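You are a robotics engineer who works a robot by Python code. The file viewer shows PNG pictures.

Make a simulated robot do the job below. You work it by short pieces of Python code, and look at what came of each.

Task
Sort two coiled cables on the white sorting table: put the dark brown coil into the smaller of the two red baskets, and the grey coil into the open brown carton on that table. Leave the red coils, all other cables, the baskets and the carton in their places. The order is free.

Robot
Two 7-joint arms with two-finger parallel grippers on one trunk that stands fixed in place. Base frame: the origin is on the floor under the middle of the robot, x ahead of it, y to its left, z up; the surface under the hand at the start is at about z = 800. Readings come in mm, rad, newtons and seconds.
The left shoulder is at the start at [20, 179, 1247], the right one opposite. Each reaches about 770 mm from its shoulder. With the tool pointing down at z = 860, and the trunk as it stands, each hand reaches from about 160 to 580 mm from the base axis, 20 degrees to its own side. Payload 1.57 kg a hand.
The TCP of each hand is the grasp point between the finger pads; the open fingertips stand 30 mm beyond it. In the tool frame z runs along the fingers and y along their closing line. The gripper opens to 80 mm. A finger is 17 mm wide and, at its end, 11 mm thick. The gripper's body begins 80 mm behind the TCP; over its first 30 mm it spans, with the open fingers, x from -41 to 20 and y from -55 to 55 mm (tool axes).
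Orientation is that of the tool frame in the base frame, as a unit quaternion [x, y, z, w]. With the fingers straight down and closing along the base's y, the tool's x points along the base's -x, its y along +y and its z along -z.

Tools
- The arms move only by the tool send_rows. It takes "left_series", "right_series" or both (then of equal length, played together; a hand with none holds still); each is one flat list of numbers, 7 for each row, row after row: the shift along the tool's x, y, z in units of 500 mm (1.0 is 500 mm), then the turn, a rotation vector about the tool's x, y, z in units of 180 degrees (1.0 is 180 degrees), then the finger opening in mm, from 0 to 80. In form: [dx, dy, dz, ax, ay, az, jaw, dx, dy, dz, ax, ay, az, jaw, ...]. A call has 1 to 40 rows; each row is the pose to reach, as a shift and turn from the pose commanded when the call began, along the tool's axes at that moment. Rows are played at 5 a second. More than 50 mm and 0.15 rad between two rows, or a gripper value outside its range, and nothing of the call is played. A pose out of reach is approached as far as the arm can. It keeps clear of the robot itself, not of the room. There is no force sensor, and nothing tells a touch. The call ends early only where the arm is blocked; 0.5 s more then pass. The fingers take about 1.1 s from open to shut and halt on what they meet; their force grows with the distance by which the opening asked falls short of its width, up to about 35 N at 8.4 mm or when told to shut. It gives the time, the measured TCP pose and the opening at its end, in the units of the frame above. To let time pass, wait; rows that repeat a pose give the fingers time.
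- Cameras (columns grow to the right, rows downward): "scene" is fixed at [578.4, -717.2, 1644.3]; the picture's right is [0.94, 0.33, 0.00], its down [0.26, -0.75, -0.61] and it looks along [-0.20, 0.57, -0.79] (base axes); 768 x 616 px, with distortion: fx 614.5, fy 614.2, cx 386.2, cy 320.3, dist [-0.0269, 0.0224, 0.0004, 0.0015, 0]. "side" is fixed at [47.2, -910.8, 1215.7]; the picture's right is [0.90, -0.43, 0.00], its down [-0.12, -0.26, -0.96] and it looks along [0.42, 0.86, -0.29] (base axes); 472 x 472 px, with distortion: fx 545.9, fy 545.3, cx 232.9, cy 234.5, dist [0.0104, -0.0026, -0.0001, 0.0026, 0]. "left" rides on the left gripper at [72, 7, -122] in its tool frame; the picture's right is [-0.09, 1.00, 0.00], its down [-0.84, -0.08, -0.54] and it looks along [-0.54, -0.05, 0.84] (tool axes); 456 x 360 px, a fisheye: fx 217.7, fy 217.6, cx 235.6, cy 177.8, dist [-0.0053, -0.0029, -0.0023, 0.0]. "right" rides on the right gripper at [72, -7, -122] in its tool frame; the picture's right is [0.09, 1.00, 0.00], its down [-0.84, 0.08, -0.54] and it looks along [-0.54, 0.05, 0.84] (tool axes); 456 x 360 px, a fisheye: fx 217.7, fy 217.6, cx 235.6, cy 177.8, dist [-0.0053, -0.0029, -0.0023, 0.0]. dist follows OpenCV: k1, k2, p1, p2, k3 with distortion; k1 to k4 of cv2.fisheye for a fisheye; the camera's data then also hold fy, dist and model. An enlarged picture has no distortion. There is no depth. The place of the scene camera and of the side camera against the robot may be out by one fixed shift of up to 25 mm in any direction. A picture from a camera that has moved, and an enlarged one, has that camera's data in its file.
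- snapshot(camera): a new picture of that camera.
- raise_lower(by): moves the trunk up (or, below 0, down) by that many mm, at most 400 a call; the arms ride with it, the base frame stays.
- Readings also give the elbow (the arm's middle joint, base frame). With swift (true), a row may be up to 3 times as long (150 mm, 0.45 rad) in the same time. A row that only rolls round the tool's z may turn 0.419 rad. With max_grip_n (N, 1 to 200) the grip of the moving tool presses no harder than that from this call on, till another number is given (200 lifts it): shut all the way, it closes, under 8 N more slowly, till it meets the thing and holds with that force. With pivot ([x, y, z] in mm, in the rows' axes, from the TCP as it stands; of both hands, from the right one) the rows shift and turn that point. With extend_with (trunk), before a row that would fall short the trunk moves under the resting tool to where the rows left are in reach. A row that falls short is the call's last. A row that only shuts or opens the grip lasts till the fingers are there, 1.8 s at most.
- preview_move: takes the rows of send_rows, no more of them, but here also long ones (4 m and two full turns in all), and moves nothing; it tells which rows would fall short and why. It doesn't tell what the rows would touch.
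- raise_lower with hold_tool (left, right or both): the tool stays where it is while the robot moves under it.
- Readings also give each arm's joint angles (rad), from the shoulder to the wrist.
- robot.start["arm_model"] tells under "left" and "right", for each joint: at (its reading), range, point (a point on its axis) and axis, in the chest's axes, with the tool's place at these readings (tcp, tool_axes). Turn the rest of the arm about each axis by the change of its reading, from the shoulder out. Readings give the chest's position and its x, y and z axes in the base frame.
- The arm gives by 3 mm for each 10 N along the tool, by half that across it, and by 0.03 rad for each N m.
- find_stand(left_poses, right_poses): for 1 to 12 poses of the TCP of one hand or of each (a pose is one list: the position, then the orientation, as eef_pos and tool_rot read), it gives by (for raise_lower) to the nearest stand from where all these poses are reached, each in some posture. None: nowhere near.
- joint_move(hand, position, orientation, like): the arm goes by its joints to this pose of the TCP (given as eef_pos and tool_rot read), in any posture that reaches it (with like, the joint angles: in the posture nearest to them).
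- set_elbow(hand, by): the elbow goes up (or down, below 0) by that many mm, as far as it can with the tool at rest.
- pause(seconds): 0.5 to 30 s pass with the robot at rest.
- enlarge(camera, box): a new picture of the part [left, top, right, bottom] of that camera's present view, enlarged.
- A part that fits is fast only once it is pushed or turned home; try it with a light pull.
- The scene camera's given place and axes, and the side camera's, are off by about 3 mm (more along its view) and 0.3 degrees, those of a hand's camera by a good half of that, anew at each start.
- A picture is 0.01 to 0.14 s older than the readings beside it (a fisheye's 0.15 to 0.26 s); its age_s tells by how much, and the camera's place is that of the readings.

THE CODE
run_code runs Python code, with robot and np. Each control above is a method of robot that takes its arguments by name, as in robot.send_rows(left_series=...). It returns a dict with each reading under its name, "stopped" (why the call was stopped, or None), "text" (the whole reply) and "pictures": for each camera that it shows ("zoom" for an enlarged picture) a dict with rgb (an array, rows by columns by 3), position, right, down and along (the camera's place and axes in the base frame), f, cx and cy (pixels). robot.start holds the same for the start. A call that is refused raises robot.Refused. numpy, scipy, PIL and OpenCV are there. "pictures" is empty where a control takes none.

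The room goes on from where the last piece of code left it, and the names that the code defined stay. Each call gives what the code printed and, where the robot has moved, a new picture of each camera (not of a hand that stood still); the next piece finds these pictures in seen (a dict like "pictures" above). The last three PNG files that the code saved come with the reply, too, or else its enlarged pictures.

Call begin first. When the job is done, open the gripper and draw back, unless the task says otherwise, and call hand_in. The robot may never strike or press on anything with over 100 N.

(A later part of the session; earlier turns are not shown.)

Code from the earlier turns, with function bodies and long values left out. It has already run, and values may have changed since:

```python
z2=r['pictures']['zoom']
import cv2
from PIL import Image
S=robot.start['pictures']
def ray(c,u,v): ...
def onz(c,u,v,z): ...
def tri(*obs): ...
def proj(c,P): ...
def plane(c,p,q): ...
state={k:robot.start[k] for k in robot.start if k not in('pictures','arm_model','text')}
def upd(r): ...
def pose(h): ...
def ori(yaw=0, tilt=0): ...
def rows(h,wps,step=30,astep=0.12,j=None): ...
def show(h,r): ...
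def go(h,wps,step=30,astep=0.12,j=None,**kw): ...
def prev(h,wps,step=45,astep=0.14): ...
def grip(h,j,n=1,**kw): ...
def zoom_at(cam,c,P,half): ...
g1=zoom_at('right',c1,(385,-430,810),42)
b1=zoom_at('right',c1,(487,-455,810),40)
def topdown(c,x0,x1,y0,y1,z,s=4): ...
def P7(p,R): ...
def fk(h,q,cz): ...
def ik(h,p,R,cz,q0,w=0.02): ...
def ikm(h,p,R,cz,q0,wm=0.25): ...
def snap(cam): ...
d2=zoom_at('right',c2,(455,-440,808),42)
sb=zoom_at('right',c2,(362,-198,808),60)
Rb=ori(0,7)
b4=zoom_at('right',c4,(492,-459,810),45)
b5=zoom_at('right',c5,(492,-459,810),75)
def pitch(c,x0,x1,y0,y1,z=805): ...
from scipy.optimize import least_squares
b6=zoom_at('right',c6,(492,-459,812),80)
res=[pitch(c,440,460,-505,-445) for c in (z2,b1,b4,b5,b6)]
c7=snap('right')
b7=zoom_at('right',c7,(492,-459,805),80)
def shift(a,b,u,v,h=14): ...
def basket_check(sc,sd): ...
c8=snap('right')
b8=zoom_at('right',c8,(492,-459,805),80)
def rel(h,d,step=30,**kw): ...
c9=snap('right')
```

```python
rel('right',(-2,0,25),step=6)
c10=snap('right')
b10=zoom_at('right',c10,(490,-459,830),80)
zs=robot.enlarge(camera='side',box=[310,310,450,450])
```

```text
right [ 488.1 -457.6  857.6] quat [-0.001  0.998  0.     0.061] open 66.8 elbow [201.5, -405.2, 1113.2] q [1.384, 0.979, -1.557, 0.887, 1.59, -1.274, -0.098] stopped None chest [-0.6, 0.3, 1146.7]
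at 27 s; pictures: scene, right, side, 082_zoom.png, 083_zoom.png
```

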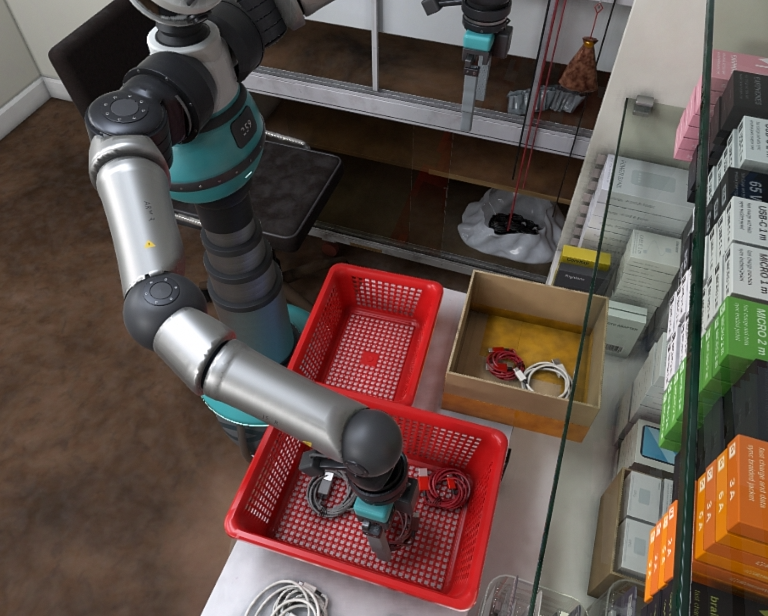

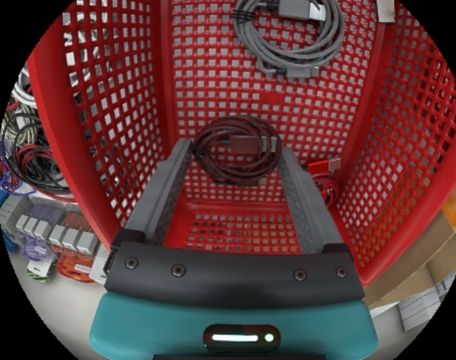

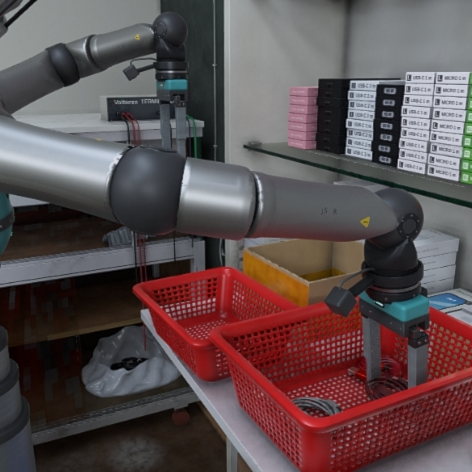

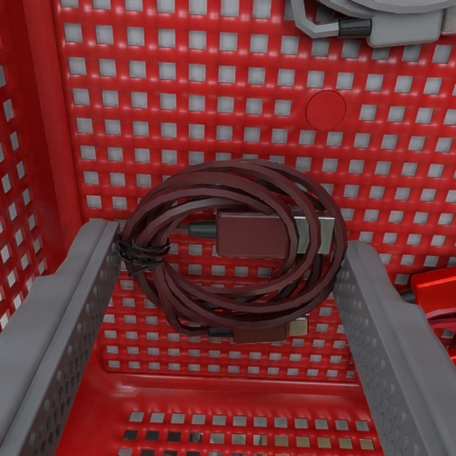

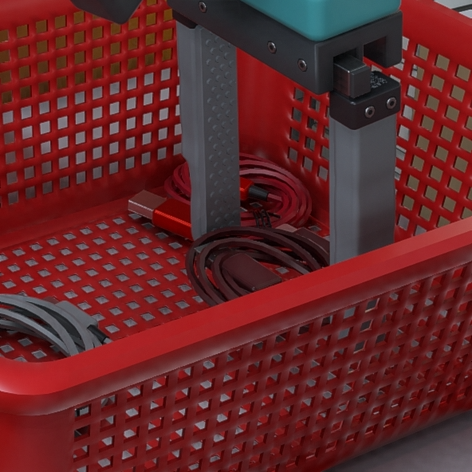

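```python
go('right',[((478,-455,965),Rb)],step=15)
print(state['right_opening'])
if state['right_opening']>60:
    go('right',[((440,-380,968),Rb),((358,-198,965),Rb)],step=18)
c11=snap('right')
s11=zoom_at('right',c11,(362,-198,800),110)
```

```text
right [ 480.2 -454.6  966.5] quat [-0.001  0.998  0.     0.06 ] open 66.8 elbow [186.3, -419.4, 1152.3] q [1.587, 1.059, -1.487, 1.04, 1.531, -1.538, -0.023] stopped None chest [-0.5, 0.3, 1146.7]
66.8
right [ 357.4 -199.2  962.5] quat [-0.001  0.998  0.     0.06 ] open 66.8 elbow [182.7, -419.3, 1154.0] q [1.618, 1.08, -1.531, 2.162, 1.527, -1.571, 1.08] stopped None chest [0.2, -0.0, 1145.5]
Traceback (most recent call last):
  File "code27", line 6, in <module>
    s11=zoom_at('right',c11,(362,-198,800),110)
  File "code7", line 4, in zoom_at
    r=robot.enlarge(camera=cam,box=[int(u-half),int(v-half),int(u+half),int(v+half)])
Refused: -13 is not a number from 0 to 360
at 33 s; pictures: scene, right, side
```

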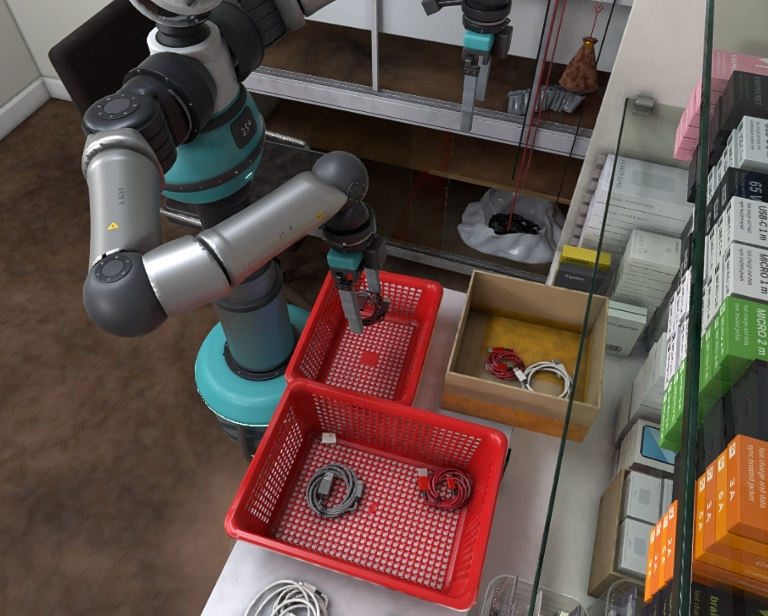

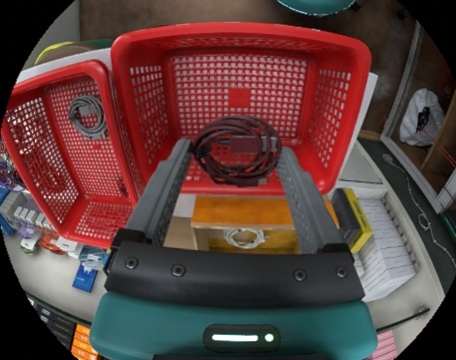

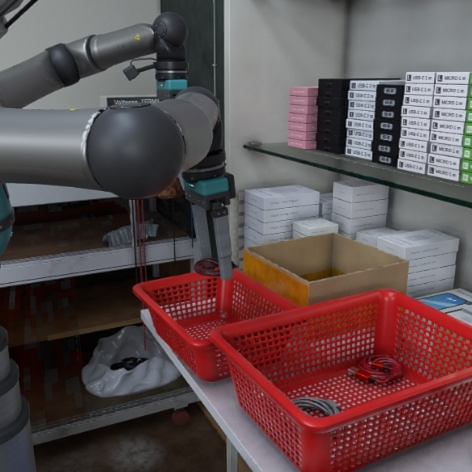

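```python
def zoom_at(cam,c,P,half):
    u,v=proj(c,P);H,W=c['rgb'].shape[:2]
    u=np.clip(u,half,W-half);v=np.clip(v,half,H-half)
    return robot.enlarge(camera=cam,box=[int(u-half),int(v-half),int(u+half),int(v+half)])['pictures']['zoom']
print(onz(c11,239,97,798), tri((c11,239,97),(sb,151,305)))
go('right',[((359,-197,855),Rb)],step=15)
go('right',[((359,-197,834),Rb)],step=5)
c12=snap('right')
s12=zoom_at('right',c12,(362,-198,803),80)
```

```text
[ 363.12708545 -196.44397542  798.        ] (array([ 362.6, -196. ,  802.6]), [1.1, 1.1])
right [ 359.5 -196.1  855.4] quat [ 0.004  0.998 -0.001  0.061] open 66.8 elbow [188.1, -419.2, 1114.4] q [1.381, 1.045, -1.66, 2.114, 1.246, -1.353, 1.117] stopped None chest [0.1, -0.3, 1150.4]
right [ 359.3 -197.2  835.1] quat [-0.001  0.998 -0.001  0.061] open 66.8 elbow [188.0, -412.9, 1107.3] q [1.333, 1.035, -1.679, 2.086, 1.196, -1.307, 1.108] stopped None chest [0.3, -0.2, 1150.3]
at 36 s; pictures: scene, right, side, 092_zoom.png
```

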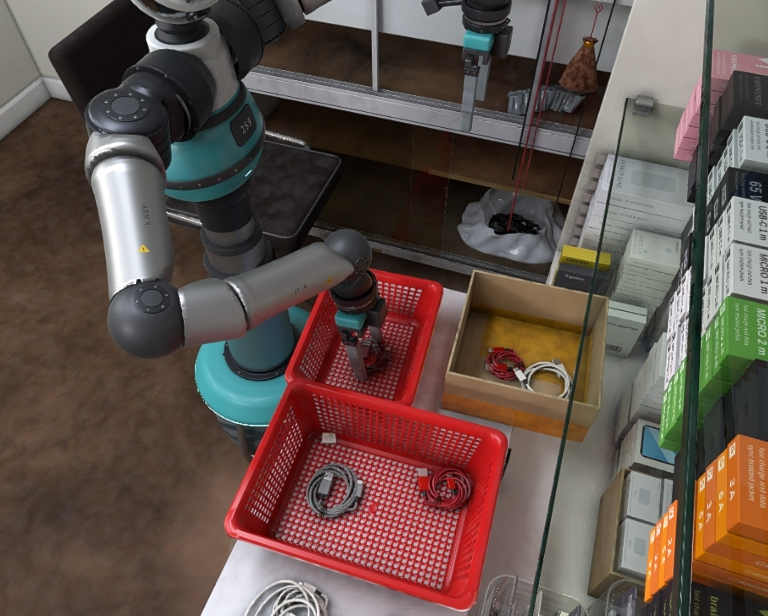

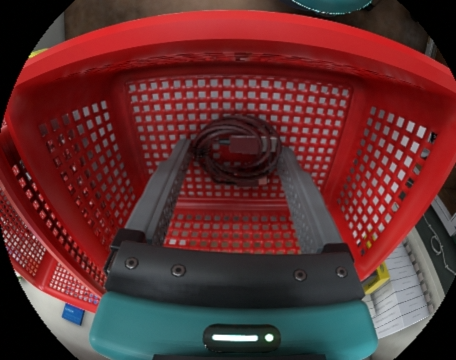

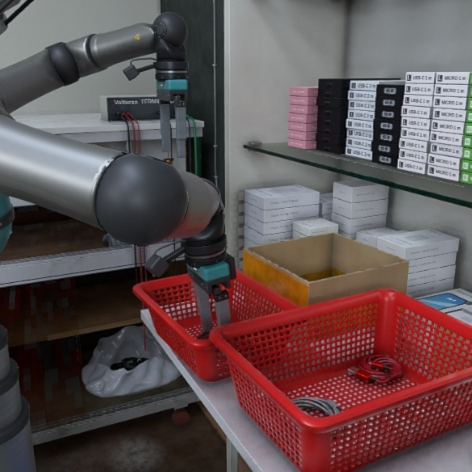

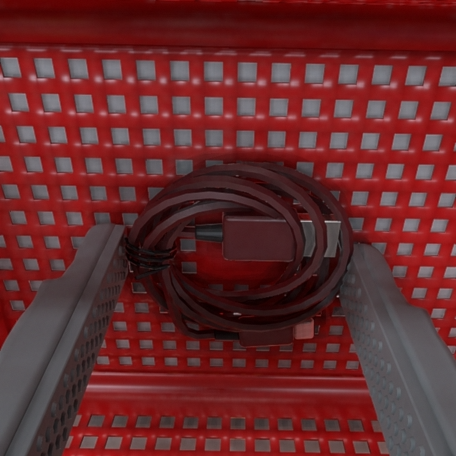

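```python
rel('right',(0,0,-2),step=2)
grip('right',80,3)
go('right',[((356,-197,870),Rb)],step=10)
go('right',[((350,-197,985),Rb)],step=25)
c13=snap('right')
s13=zoom_at('right',c13,(362,-198,803),70)
prev('right',[((400,-330,985),ori(-30)),((422,-424,985),ori(-80)),((422,-424,833),ori(-80))])
```

```text
right [ 359.6 -197.3  832.9] quat [-0.001  0.998 -0.001  0.062] open 66.8 elbow [188.0, -412.9, 1107.3] q [1.33, 1.035, -1.679, 2.084, 1.192, -1.306, 1.108] stopped None chest [0.1, -0.2, 1150.4]
right [ 359.7 -197.1  832.8] quat [-0.001  0.998  0.     0.062] open 80.5 elbow [188.0, -412.9, 1107.3] q [1.33, 1.035, -1.679, 2.084, 1.192, -1.304, 1.108] stopped None chest [0.1, -0.1, 1150.4]
right [ 354.9 -197.2  870.8] quat [ 0.     0.998 -0.001  0.062] open 80.5 elbow [185.1, -420.7, 1117.9] q [1.391, 1.066, -1.628, 2.145, 1.271, -1.384, 1.11] stopped None chest [0.1, -0.2, 1150.4]
right [ 352.3 -199.7  986.6] quat [0.    0.998 0.003 0.058] open 80.5 elbow [179.4, -424.5, 1166.3] q [1.613, 1.091, -1.464, 2.178, 1.567, -1.618, 1.086] stopped None chest [1.2, -0.0, 1153.0]
every row is in reach
at 40 s; pictures: scene, right, side, 099_zoom.png
```

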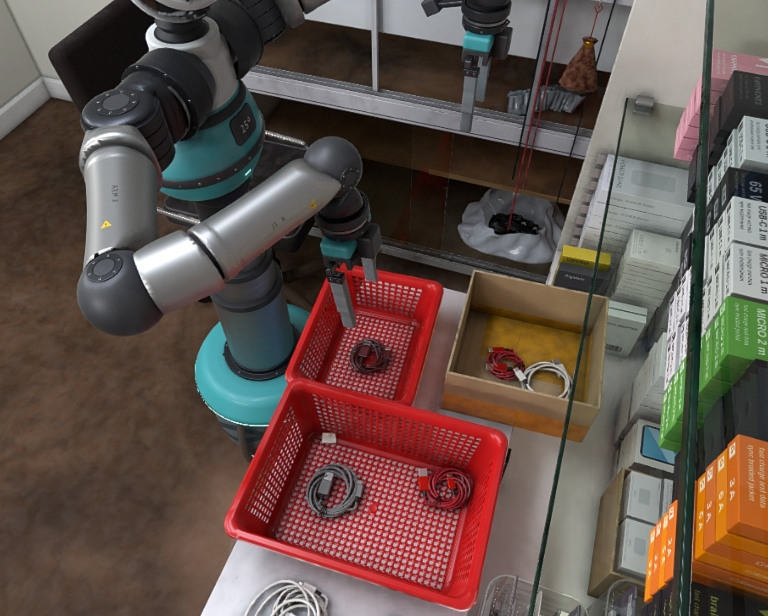

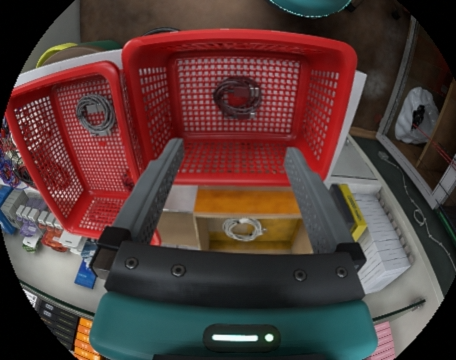

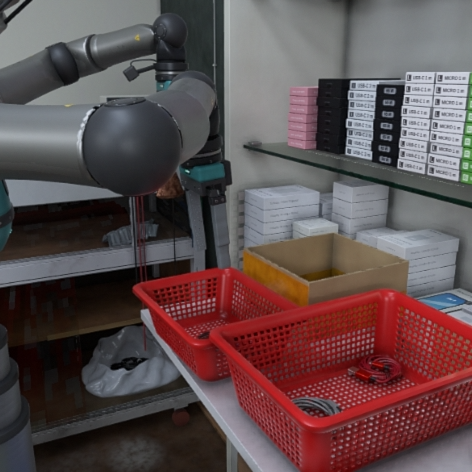

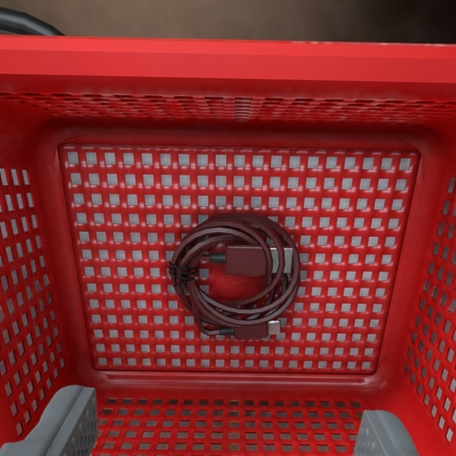

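```python
Rg=ori(-80)
go('right',[((400,-330,985),ori(-35)),((423.5,-423.5,985),Rg)],j=33)
go('right',[((423.5,-423.5,885),Rg)],step=20)
c14=snap('right')
g14=zoom_at('right',c14,(400,-428,803),65)
def mark(im,x0,y0,s,h,op):
    p,R=pose(h)
    for sg in(1,-1):
        pts=[p+R.apply([a,sg*b,30]) for a,b in((8.5,op/2),(-8.5,op/2),(-8.5,op/2+11),(8.5,op/2+11))]
        cv2.polylines(im,[np.array([[(q[1]-y0)*s,(q[0]-x0)*s] for q in pts]).astype('i4')],True,(0,255,0),1)
    return im
Image.fromarray(mark(topdown(g14,345,465,-490,-370,804,6),345,-490,6,'right',state['right_opening'])).save('g14.png')
Image.fromarray(g14['rgb']).save('g14r.png')
```

```text
right [ 421.9 -421.2  983.1] quat [ 0.644  0.765 -0.002  0.001] open 32.4 elbow [154.0, -440.2, 1160.6] q [1.559, 1.189, -1.435, 1.367, 1.538, -1.693, 1.574] stopped None chest [0.2, 0.5, 1159.6]
right [ 424.3 -423.1  885.2] quat [ 0.644  0.765 -0.003  0.001] open 32.4 elbow [157.7, -436.4, 1132.2] q [1.344, 1.169, -1.471, 1.328, 1.508, -1.447, 1.555] stopped None chest [0.2, 0.5, 1159.6]
at 45 s; pictures: scene, right, side, g14.png, g14r.png
```

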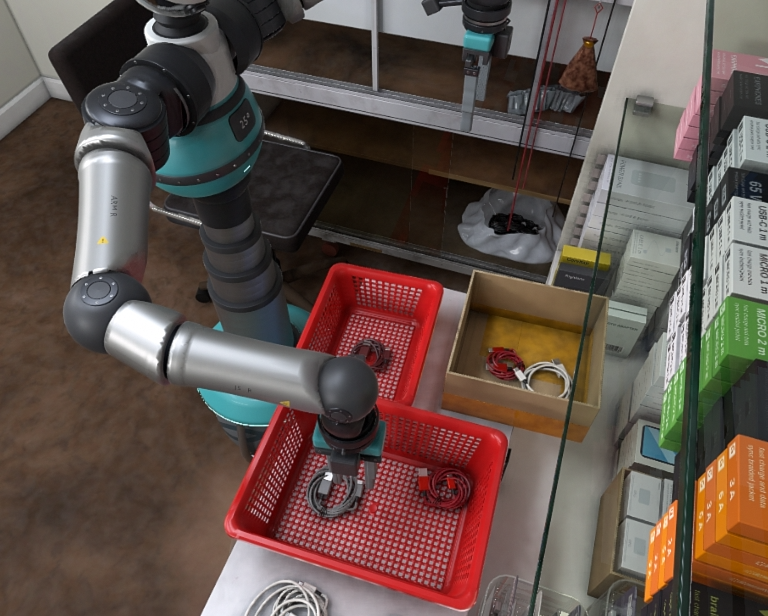

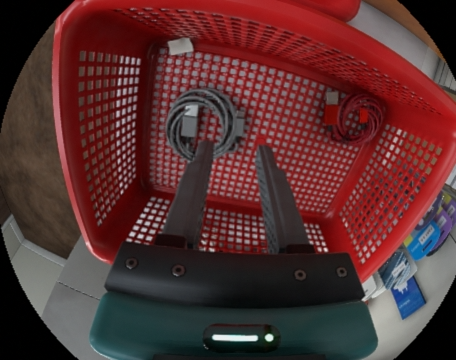

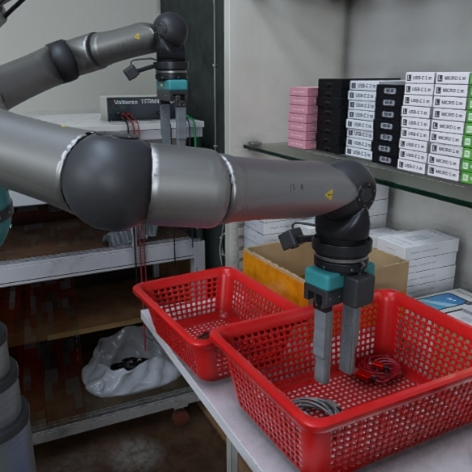

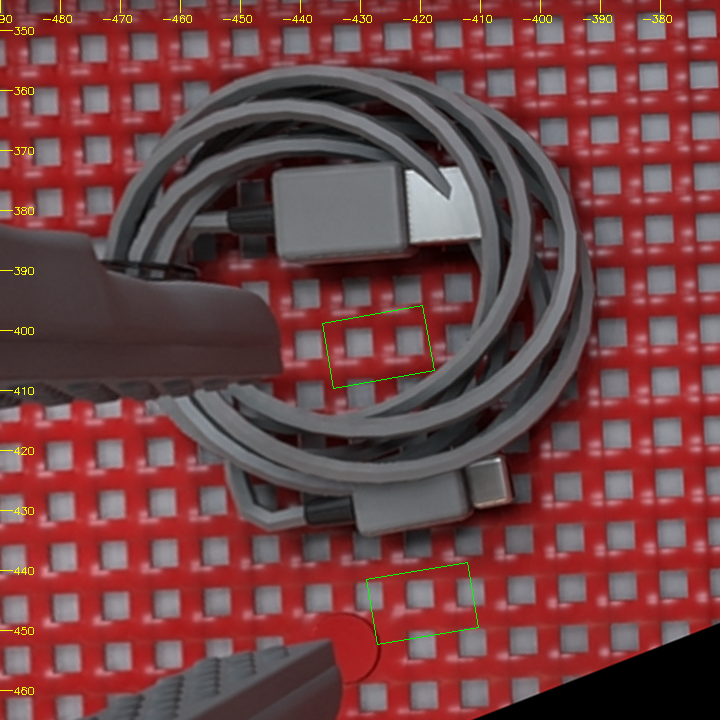

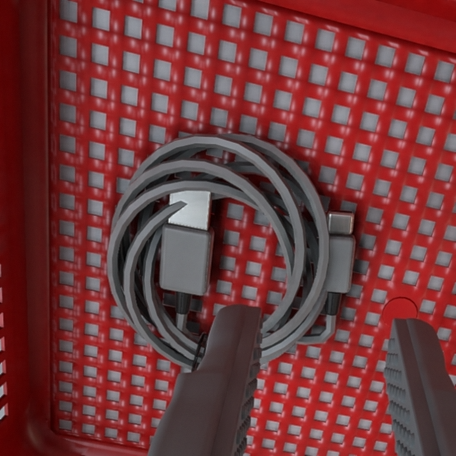

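```python
print(tri((g1,282,401),(d2,371,176),(g14,341,222)),tri((g1,261,276),(d2,323,34),(g14,213,231)))
go('right',[((422.5,-425,852),Rg)],step=10)
c15=snap('right')
g15=zoom_at('right',c15,(405,-428,803),70)
Image.fromarray(mark(topdown(g15,345,465,-490,-370,808,6),345,-490,6,'right',state['right_opening'])).save('g15.png')
Image.fromarray(g15['rgb']).save('g15r.png')
```

```text
(array([ 425.1, -404.9,  812.4]), [1.0, 2.1, 1.2]) (array([ 388. , -417.8,  811.9]), [1.1, 1.7, 1.1])
right [ 422.9 -426.4  851.5] quat [ 0.64   0.768  0.004 -0.001] open 32.4 elbow [158.8, -435.0, 1123.4] q [1.271, 1.152, -1.477, 1.283, 1.511, -1.36, 1.518] stopped None chest [0.3, 0.4, 1159.6]
at 46 s; pictures: scene, right, side, g15.png, g15r.png
```

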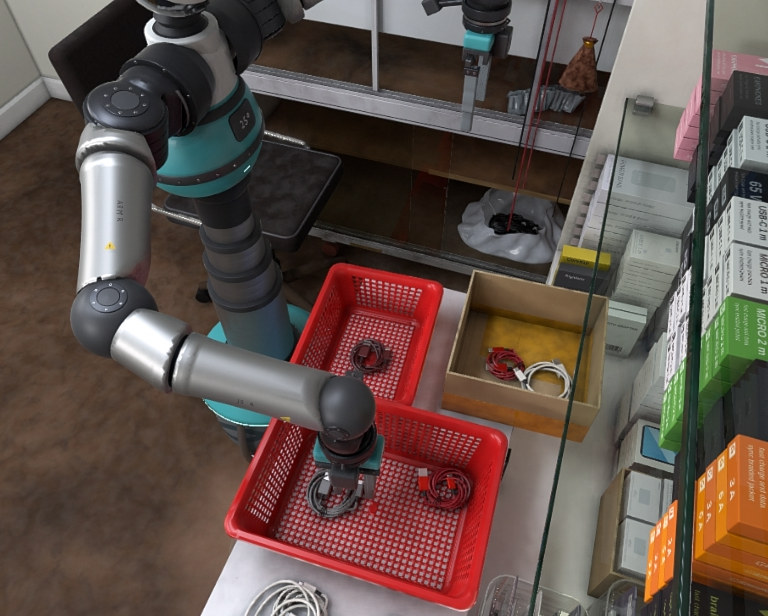

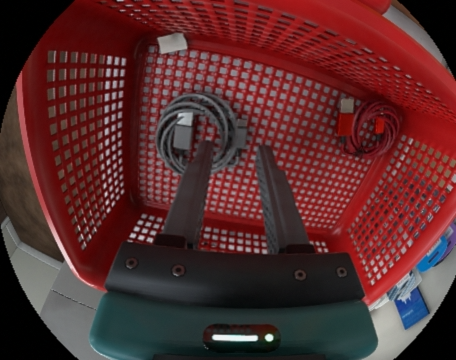

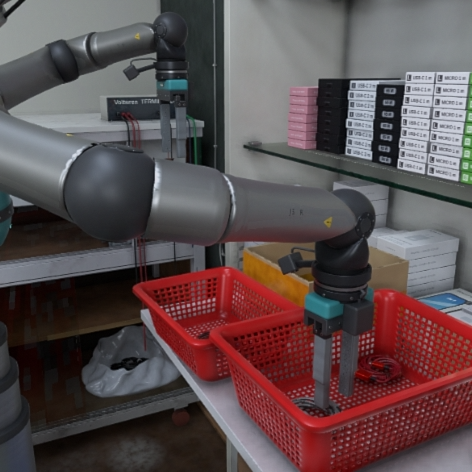

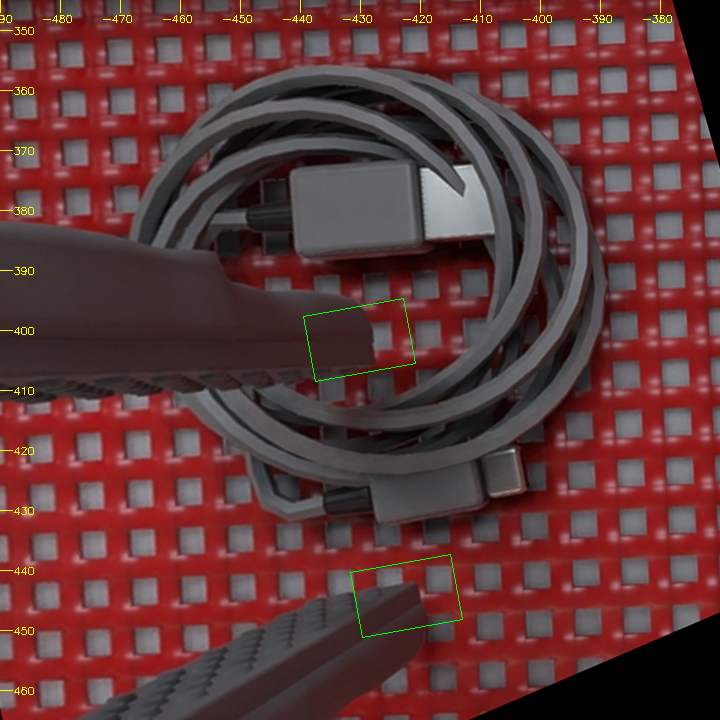

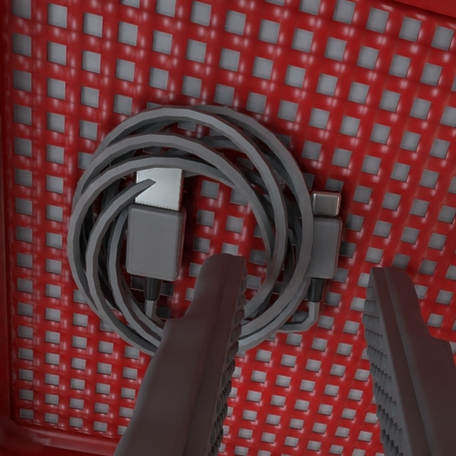

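```python
go('right',[((421.3,-425,845),Rg),((421.3,-425,834),Rg)],step=4)
c16=snap('right')
g16=zoom_at('right',c16,(405,-428,805),70)
grip('right',0,2,max_grip_n=22)
c17=snap('right')
g17=zoom_at('right',c17,(405,-428,805),70)
```

```text
right [ 421.4 -423.8  834.3] quat [0.643 0.766 0.    0.   ] open 32.4 elbow [157.7, -433.2, 1113.7] q [1.234, 1.141, -1.484, 1.283, 1.499, -1.319, 1.539] stopped None chest [0.3, 0.6, 1159.6]
right [ 421.4 -423.9  834.2] quat [0.643 0.766 0.    0.   ] open 21.0 elbow [157.7, -433.2, 1113.7] q [1.234, 1.141, -1.484, 1.283, 1.499, -1.319, 1.539] stopped None chest [0.2, 0.5, 1159.6]
at 48 s; pictures: scene, right, side, 113_zoom.png, 116_zoom.png
```

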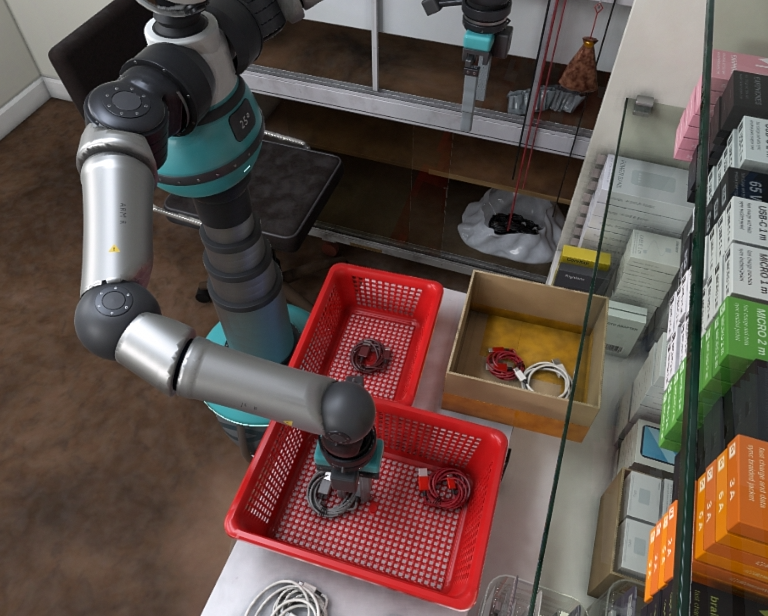

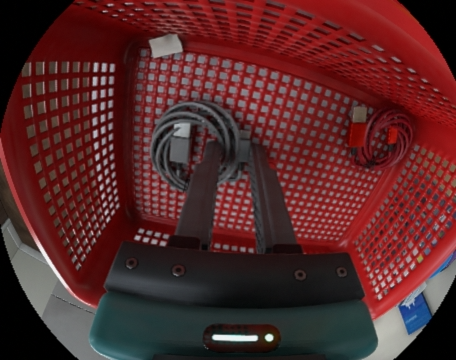

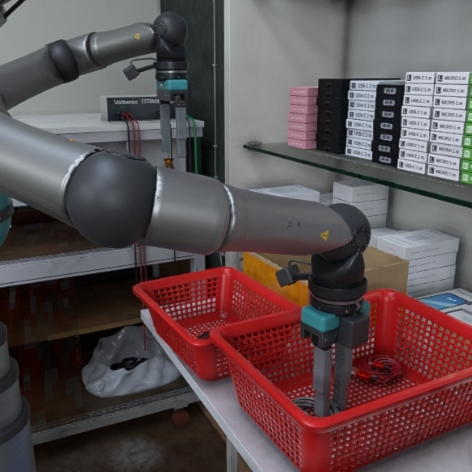

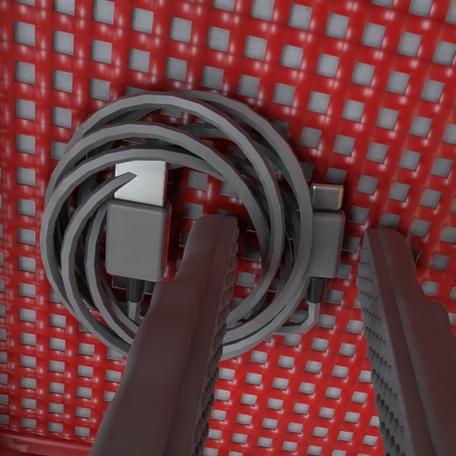

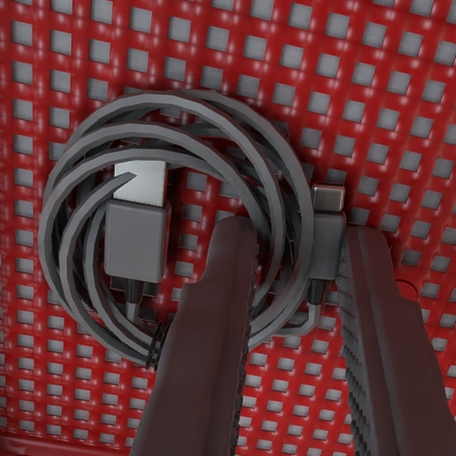

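```python
rel('right',(0,0,30),step=6)
c18=snap('right')
g18=zoom_at('right',c18,(405,-428,835),70)
zs=robot.enlarge(camera='side',box=[260,330,380,450])
```

```text
right [ 420.2 -423.4  864.7] quat [0.643 0.766 0.001 0.001] open 22.5 elbow [152.1, -437.8, 1124.9] q [1.321, 1.175, -1.511, 1.33, 1.518, -1.377, 1.555] stopped None chest [0.2, 0.5, 1159.5]
at 50 s; pictures: scene, right, side, 120_zoom.png, 121_zoom.png
```

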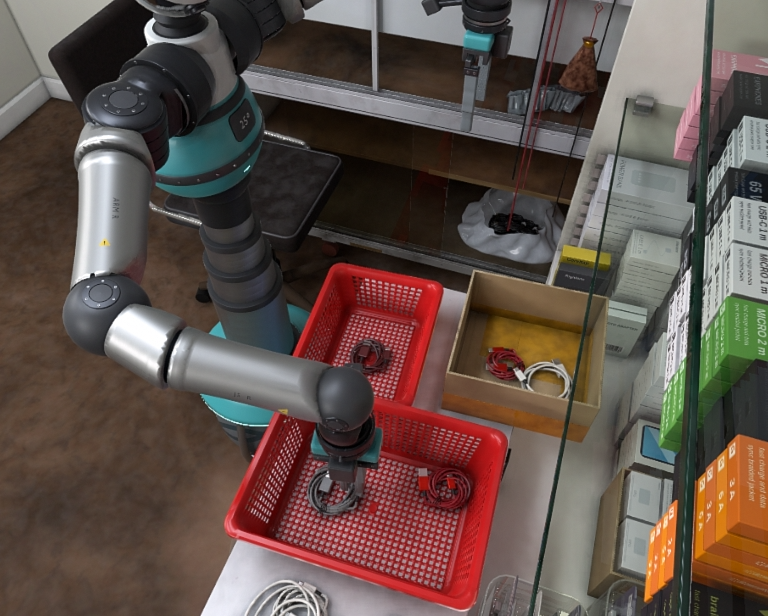

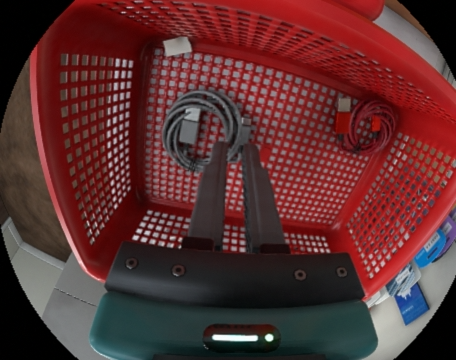

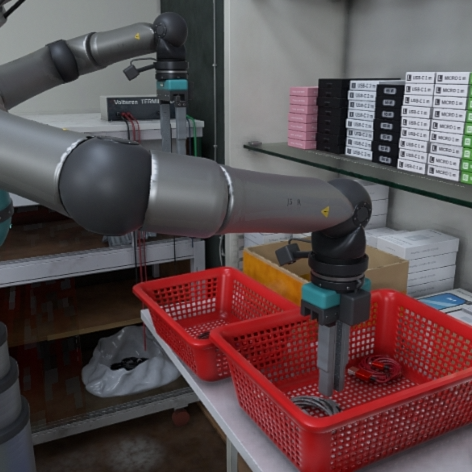

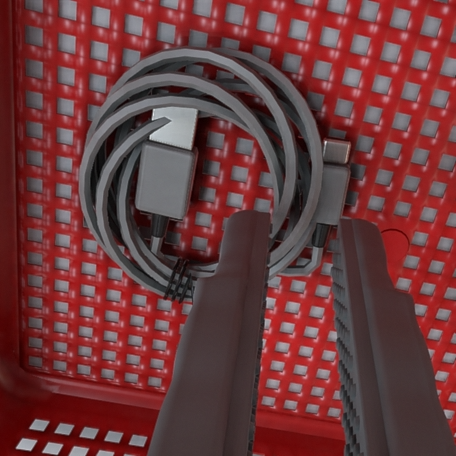

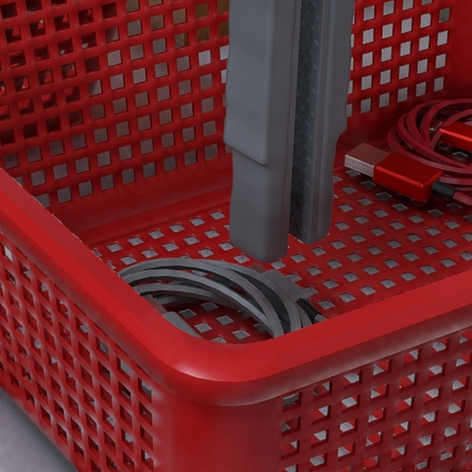

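```python
grip('right',80,2)
go('right',[((398,-432,905),ori(-60))],step=15)
c19=snap('right')
g19=zoom_at('right',c19,(393,-430,808),52)
zs=robot.enlarge(camera='scene',box=[295,455,375,525])
Image.fromarray(topdown(g19,335,455,-490,-370,809,6)).save('g19.png')
Image.fromarray(g19['rgb']).save('g19r.png')
Image.fromarray(zs['pictures']['zoom']['rgb']).save('g19s.png')
```

```text
right [ 420.2 -423.4  864.6] quat [0.643 0.766 0.001 0.001] open 80.0 elbow [152.1, -437.8, 1124.9] q [1.321, 1.175, -1.511, 1.33, 1.518, -1.377, 1.555] stopped None chest [0.2, 0.5, 1159.5]
right [ 396.9 -432.   904.9] quat [ 0.498  0.867 -0.002  0.002] open 80.0 elbow [127.5, -450.6, 1139.2] q [1.377, 1.279, -1.47, 1.456, 1.522, -1.48, 1.216] stopped None chest [0.4, 0.6, 1159.5]
at 53 s; pictures: scene, right, side, g19.png, g19r.png, g19s.png
```

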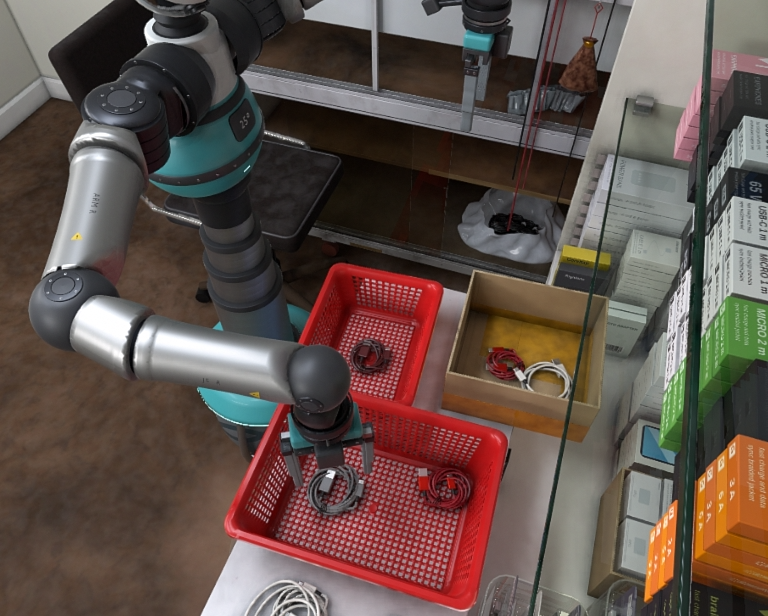

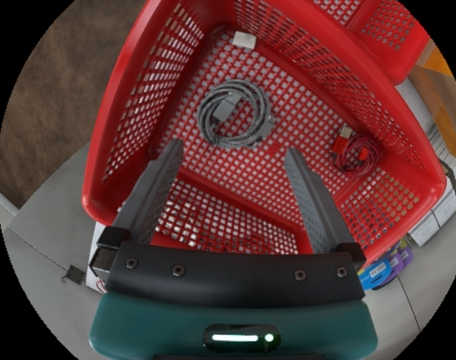

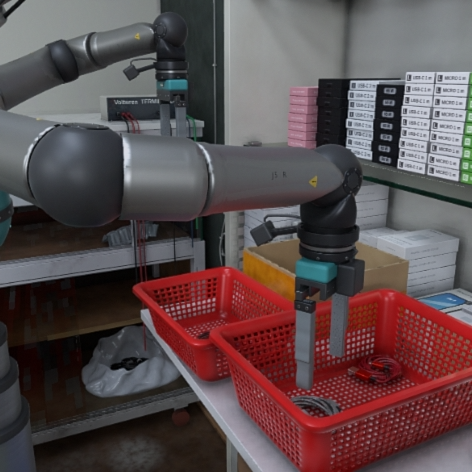

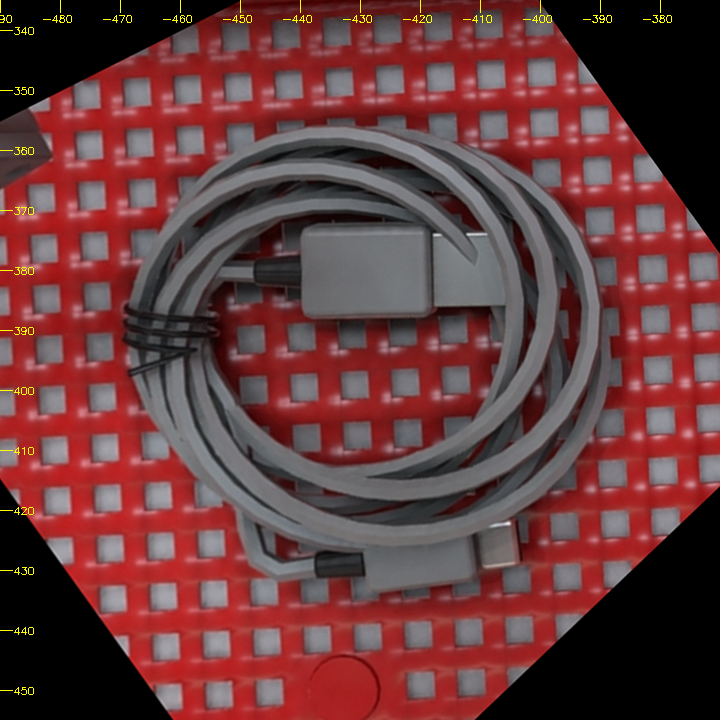

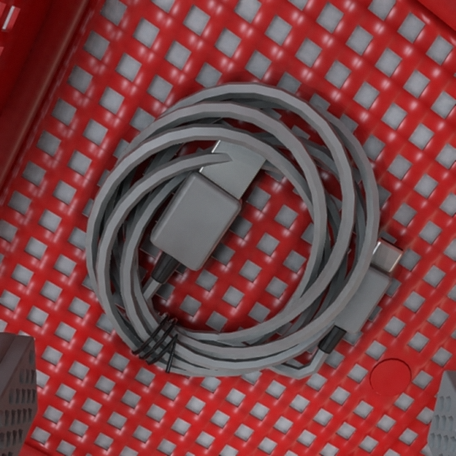

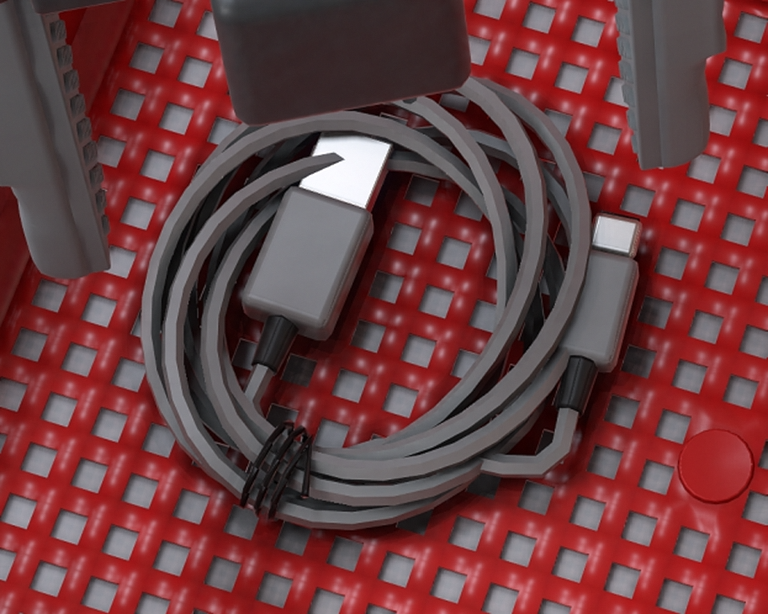

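```python
ol=np.array([(340,125),(400,128),(460,143),(520,172),(565,215),(595,270),(608,330),(605,385),(585,440),(550,485),(515,512),(520,520),(522,565),(478,572),(470,582),(370,593),(362,580),(280,579),(245,560),(235,515),(195,485),(160,435),(135,385),(125,320),(133,270),(160,215),(210,162),(270,135)],float)
OL=np.c_[335+ol[:,1]/6,-490+ol[:,0]/6]
D=np.concatenate([np.linspace(OL[i],OL[(i+1)%len(OL)],20) for i in range(len(OL))])
C0=np.array([391.5,-428.5])
for a in range(-90,91,10):
    e=np.array([np.cos(np.radians(a)),np.sin(np.radians(a))]);n=np.array([-e[1],e[0]])
    s=(D-C0)@e;t=(D-C0)@n;m=abs(t)<9.5
    i=np.argmax(np.where(m,s,-1e9));k=np.argmin(np.where(m,s,1e9))
    print(a,round(s[i]-s[k],1),'centre',(C0+e*(s[i]+s[k])/2).round(1),'contacts t',round(t[i],1),round(t[k],1))
```

```text
-90 80.5 centre [ 391.5 -428.9] contacts t -3.2 -1.5
-80 79.2 centre [ 391.5 -428.6] contacts t 0.8 5.4
-70 78.6 centre [ 391.5 -428.5] contacts t -6.1 2.1
-60 76.8 centre [ 391.4 -428.3] contacts t -3.6 -1.6
-50 76.2 centre [ 391.4 -428.3] contacts t -0.0 5.2
-40 79.0 centre [ 393.  -429.8] contacts t 7.8 1.4
-30 78.9 centre [ 393.9 -429.9] contacts t 0.5 7.9
-20 78.5 centre [ 394.7 -429.7] contacts t -0.3 3.1
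-10 77.5 centre [ 394.7 -429.1] contacts t -7.7 -1.0
0 78.0 centre [ 394.8 -428.5] contacts t 0.2 -4.8
10 79.1 centre [ 394.7 -427.9] contacts t 8.7 -9.1
20 81.4 centre [ 394.4 -427.4] contacts t 2.0 -3.9
30 84.2 centre [ 394.3 -426.9] contacts t 3.3 -8.2
40 84.9 centre [ 393.6 -426.7] contacts t -4.7 -1.3
50 80.8 centre [ 391.8 -428.2] contacts t -9.3 -6.6
60 80.1 centre [ 391.3 -428.9] contacts t 3.4 0.5
70 80.5 centre [ 391.3 -429.1] contacts t -3.5 -2.6
80 80.8 centre [ 391.4 -428.8] contacts t -0.7 4.5
90 80.5 centre [ 391.5 -428.9] contacts t 1.5 3.2
at 53 s; pictures: none, as the robot has not moved
```

```python
Rg=ori(36)
go('right',[((391.4,-428.3,935),ori(-20)),((391.4,-428.3,935),Rg),((391.4,-428.3,853),Rg)],step=15)
def toolview(c,h,z,s=6,half=60):
    # top-down picture at height z in the hand's axes: columns tool y, rows -tool x
    p,R=pose(h);ex=-R.apply([1,0,0]);ey=R.apply([0,1,0]);az=R.apply([0,0,1])
    o=p+az*(z-p[2])/az[2];ex[2]=0;ey[2]=0
    a=np.arange(-half,half,1/s);A,B=np.meshgrid(a,a,indexing='ij')
    P=o+A[...,None]*ex+B[...,None]*ey-c['position']
    x,y,zz=P@c['right'],P@c['down'],P@c['along']
    im=cv2.remap(np.ascontiguousarray(c['rgb']),(c['cx']+c['f']*x/zz).astype('f4'),(c['cy']+c['f']*y/zz).astype('f4'),cv2.INTER_CUBIC)
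    op=state[h+'_opening']
    for sg in(1,-1):
        cv2.rectangle(im,(int((half+sg*op/2)*s),int((half-8.5)*s)),(int((half+sg*(op/2+11))*s),int((half+8.5)*s)),(0,255,0),1)
    cv2.drawMarker(im,(half*s,half*s),(0,255,0),cv2.MARKER_CROSS,14,1)
    return im
c20=snap('right')
g20=zoom_at('right',c20,(391.4,-428.3,808),85)
Image.fromarray(toolview(g20,'right',808)).save('g20.png')
Image.fromarray(g20['rgb']).save('g20r.png')
```

```text
right [ 393.4 -428.3  854. ] quat [-0.306  0.952  0.003 -0.001] open 80.0 elbow [132.1, -445.7, 1131.5] q [1.271, 1.257, -1.517, 1.429, 1.517, -1.332, -0.445] stopped None chest [-0.6, -0.7, 1162.4]
at 58 s; pictures: scene, right, side, g20.png, g20r.png
```

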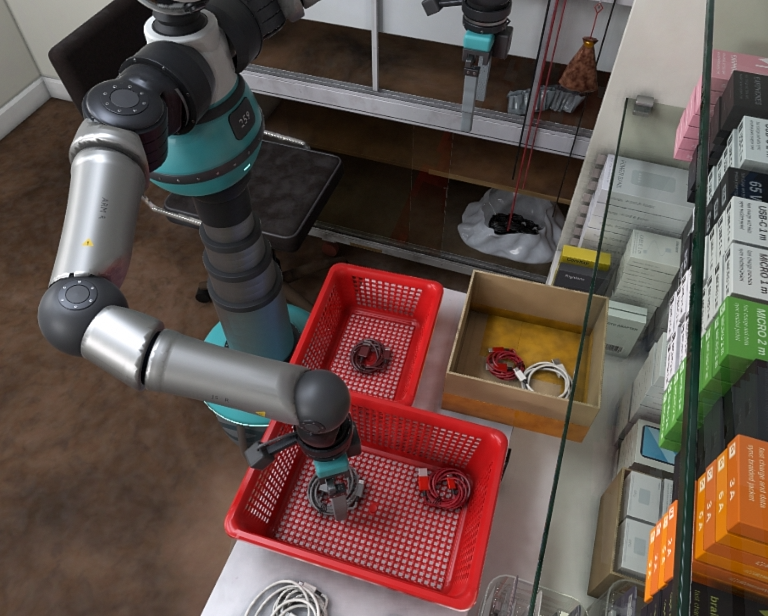

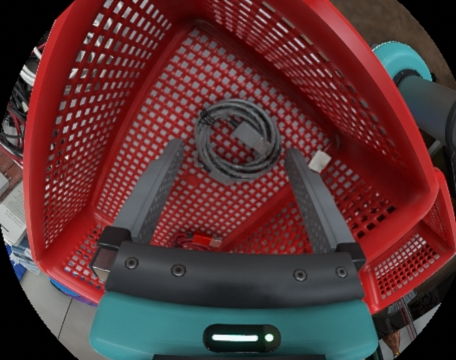

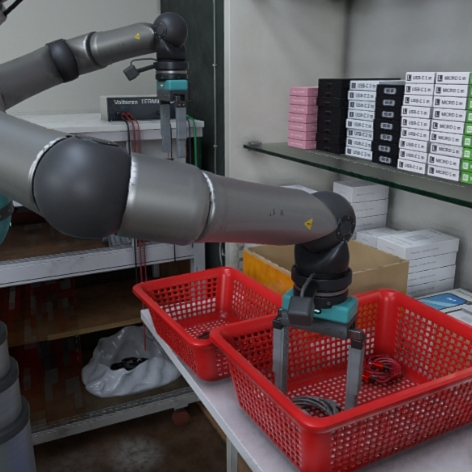

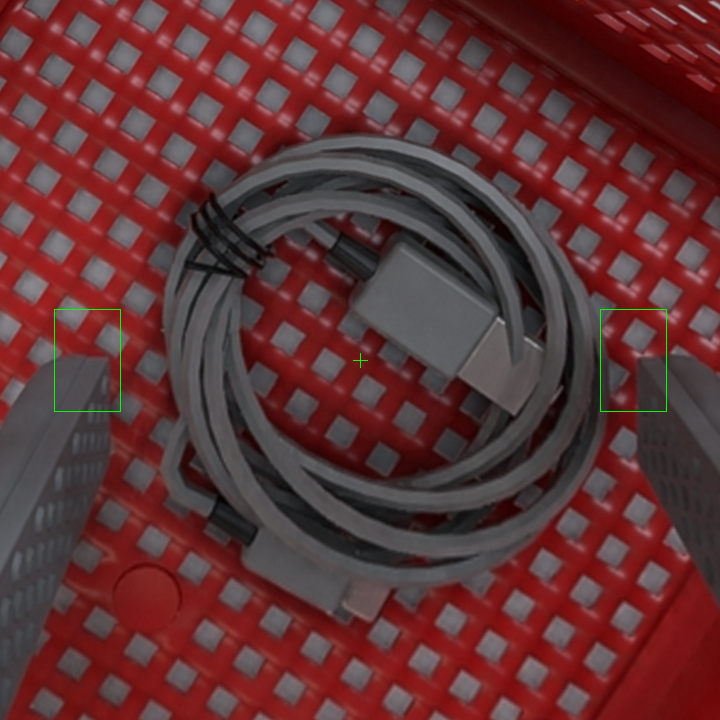

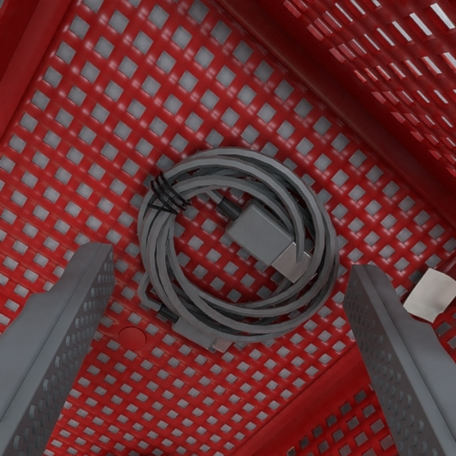

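```python
def trel(h,dx,dy,dz,step=4,**kw):
    p,R=pose(h);return go(h,[(p+R.apply([dx,dy,dz]),R)],step=step,**kw)
trel('right',0,2.8,8)
c21=snap('right')
g21=zoom_at('right',c21,(391.4,-428.3,808),80)
Image.fromarray(toolview(g21,'right',808)).save('g21.png')
```

```text
right [ 389.9 -425.1  845.5] quat [-0.306  0.952  0.003  0.   ] open 80.0 elbow [131.4, -448.8, 1127.6] q [1.253, 1.255, -1.52, 1.438, 1.511, -1.312, -0.435] stopped None chest [-0.8, -0.5, 1162.4]
at 59 s; pictures: scene, right, side, g21.png
```

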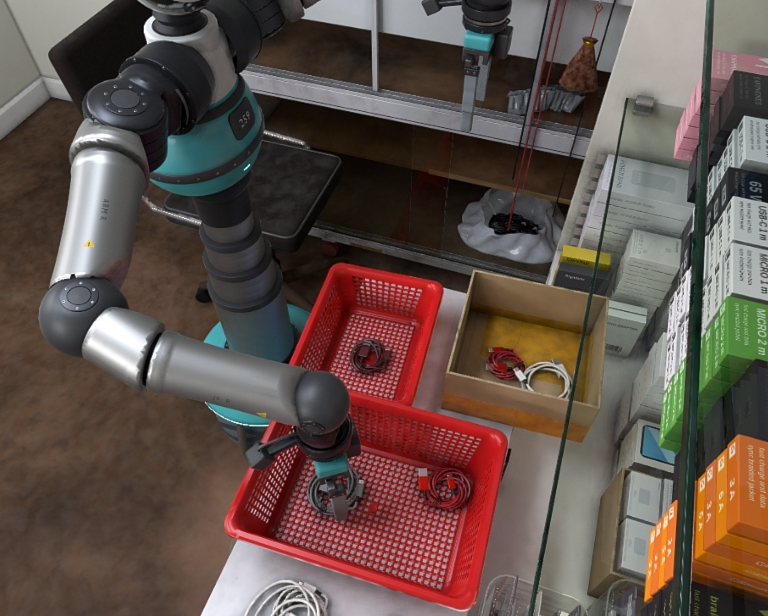

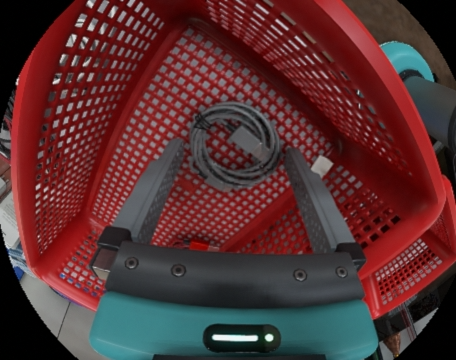

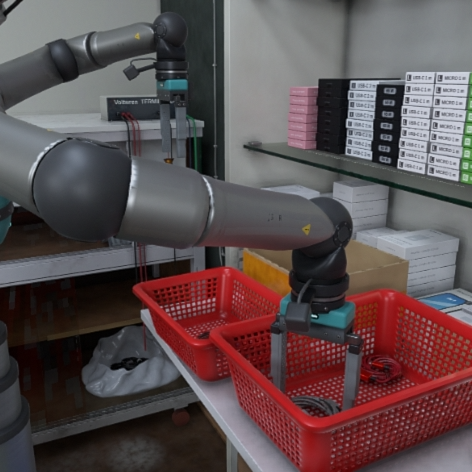

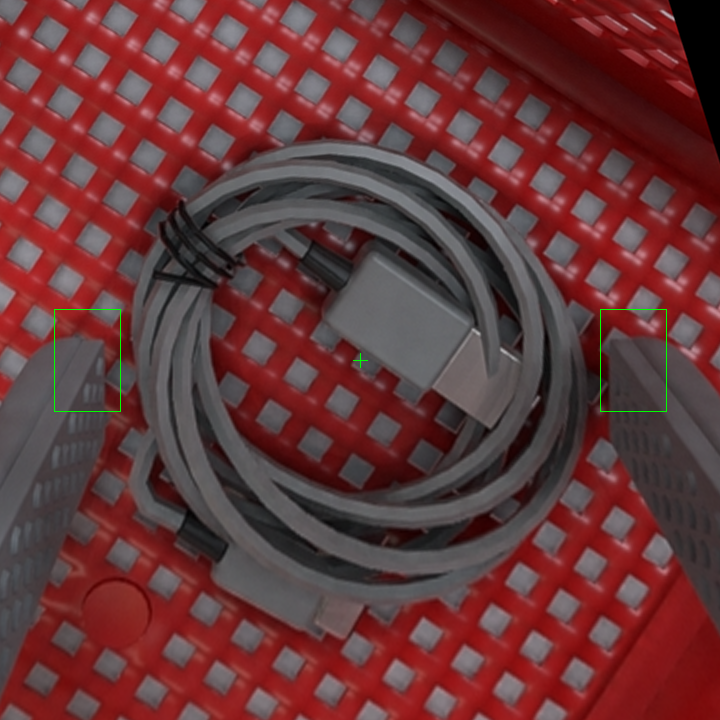

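```python
trel('right',-1.5,0.4,9,step=3)
def zfix(): return robot.enlarge(camera='right',box=[155,70,315,230])['pictures']['zoom']
def flow(a,b): return [shift(a,b,u,v,22) for u,v in [(228,60),(120,330),(228,215)]]
za=zfix();Image.fromarray(toolview(za,'right',808)).save('g22.png')
print(flow(za,za))
```

```text
right [ 392.4 -422.4  836.1] quat [-0.307  0.952  0.003 -0.001] open 80.0 elbow [136.3, -448.5, 1122.5] q [1.236, 1.241, -1.524, 1.424, 1.506, -1.292, -0.435] stopped None chest [-0.7, -0.5, 1162.4]
[[0.0, 0.0], [0.0, 0.0], [0.0, 0.0]]
at 60 s; pictures: scene, right, side, g22.png
```

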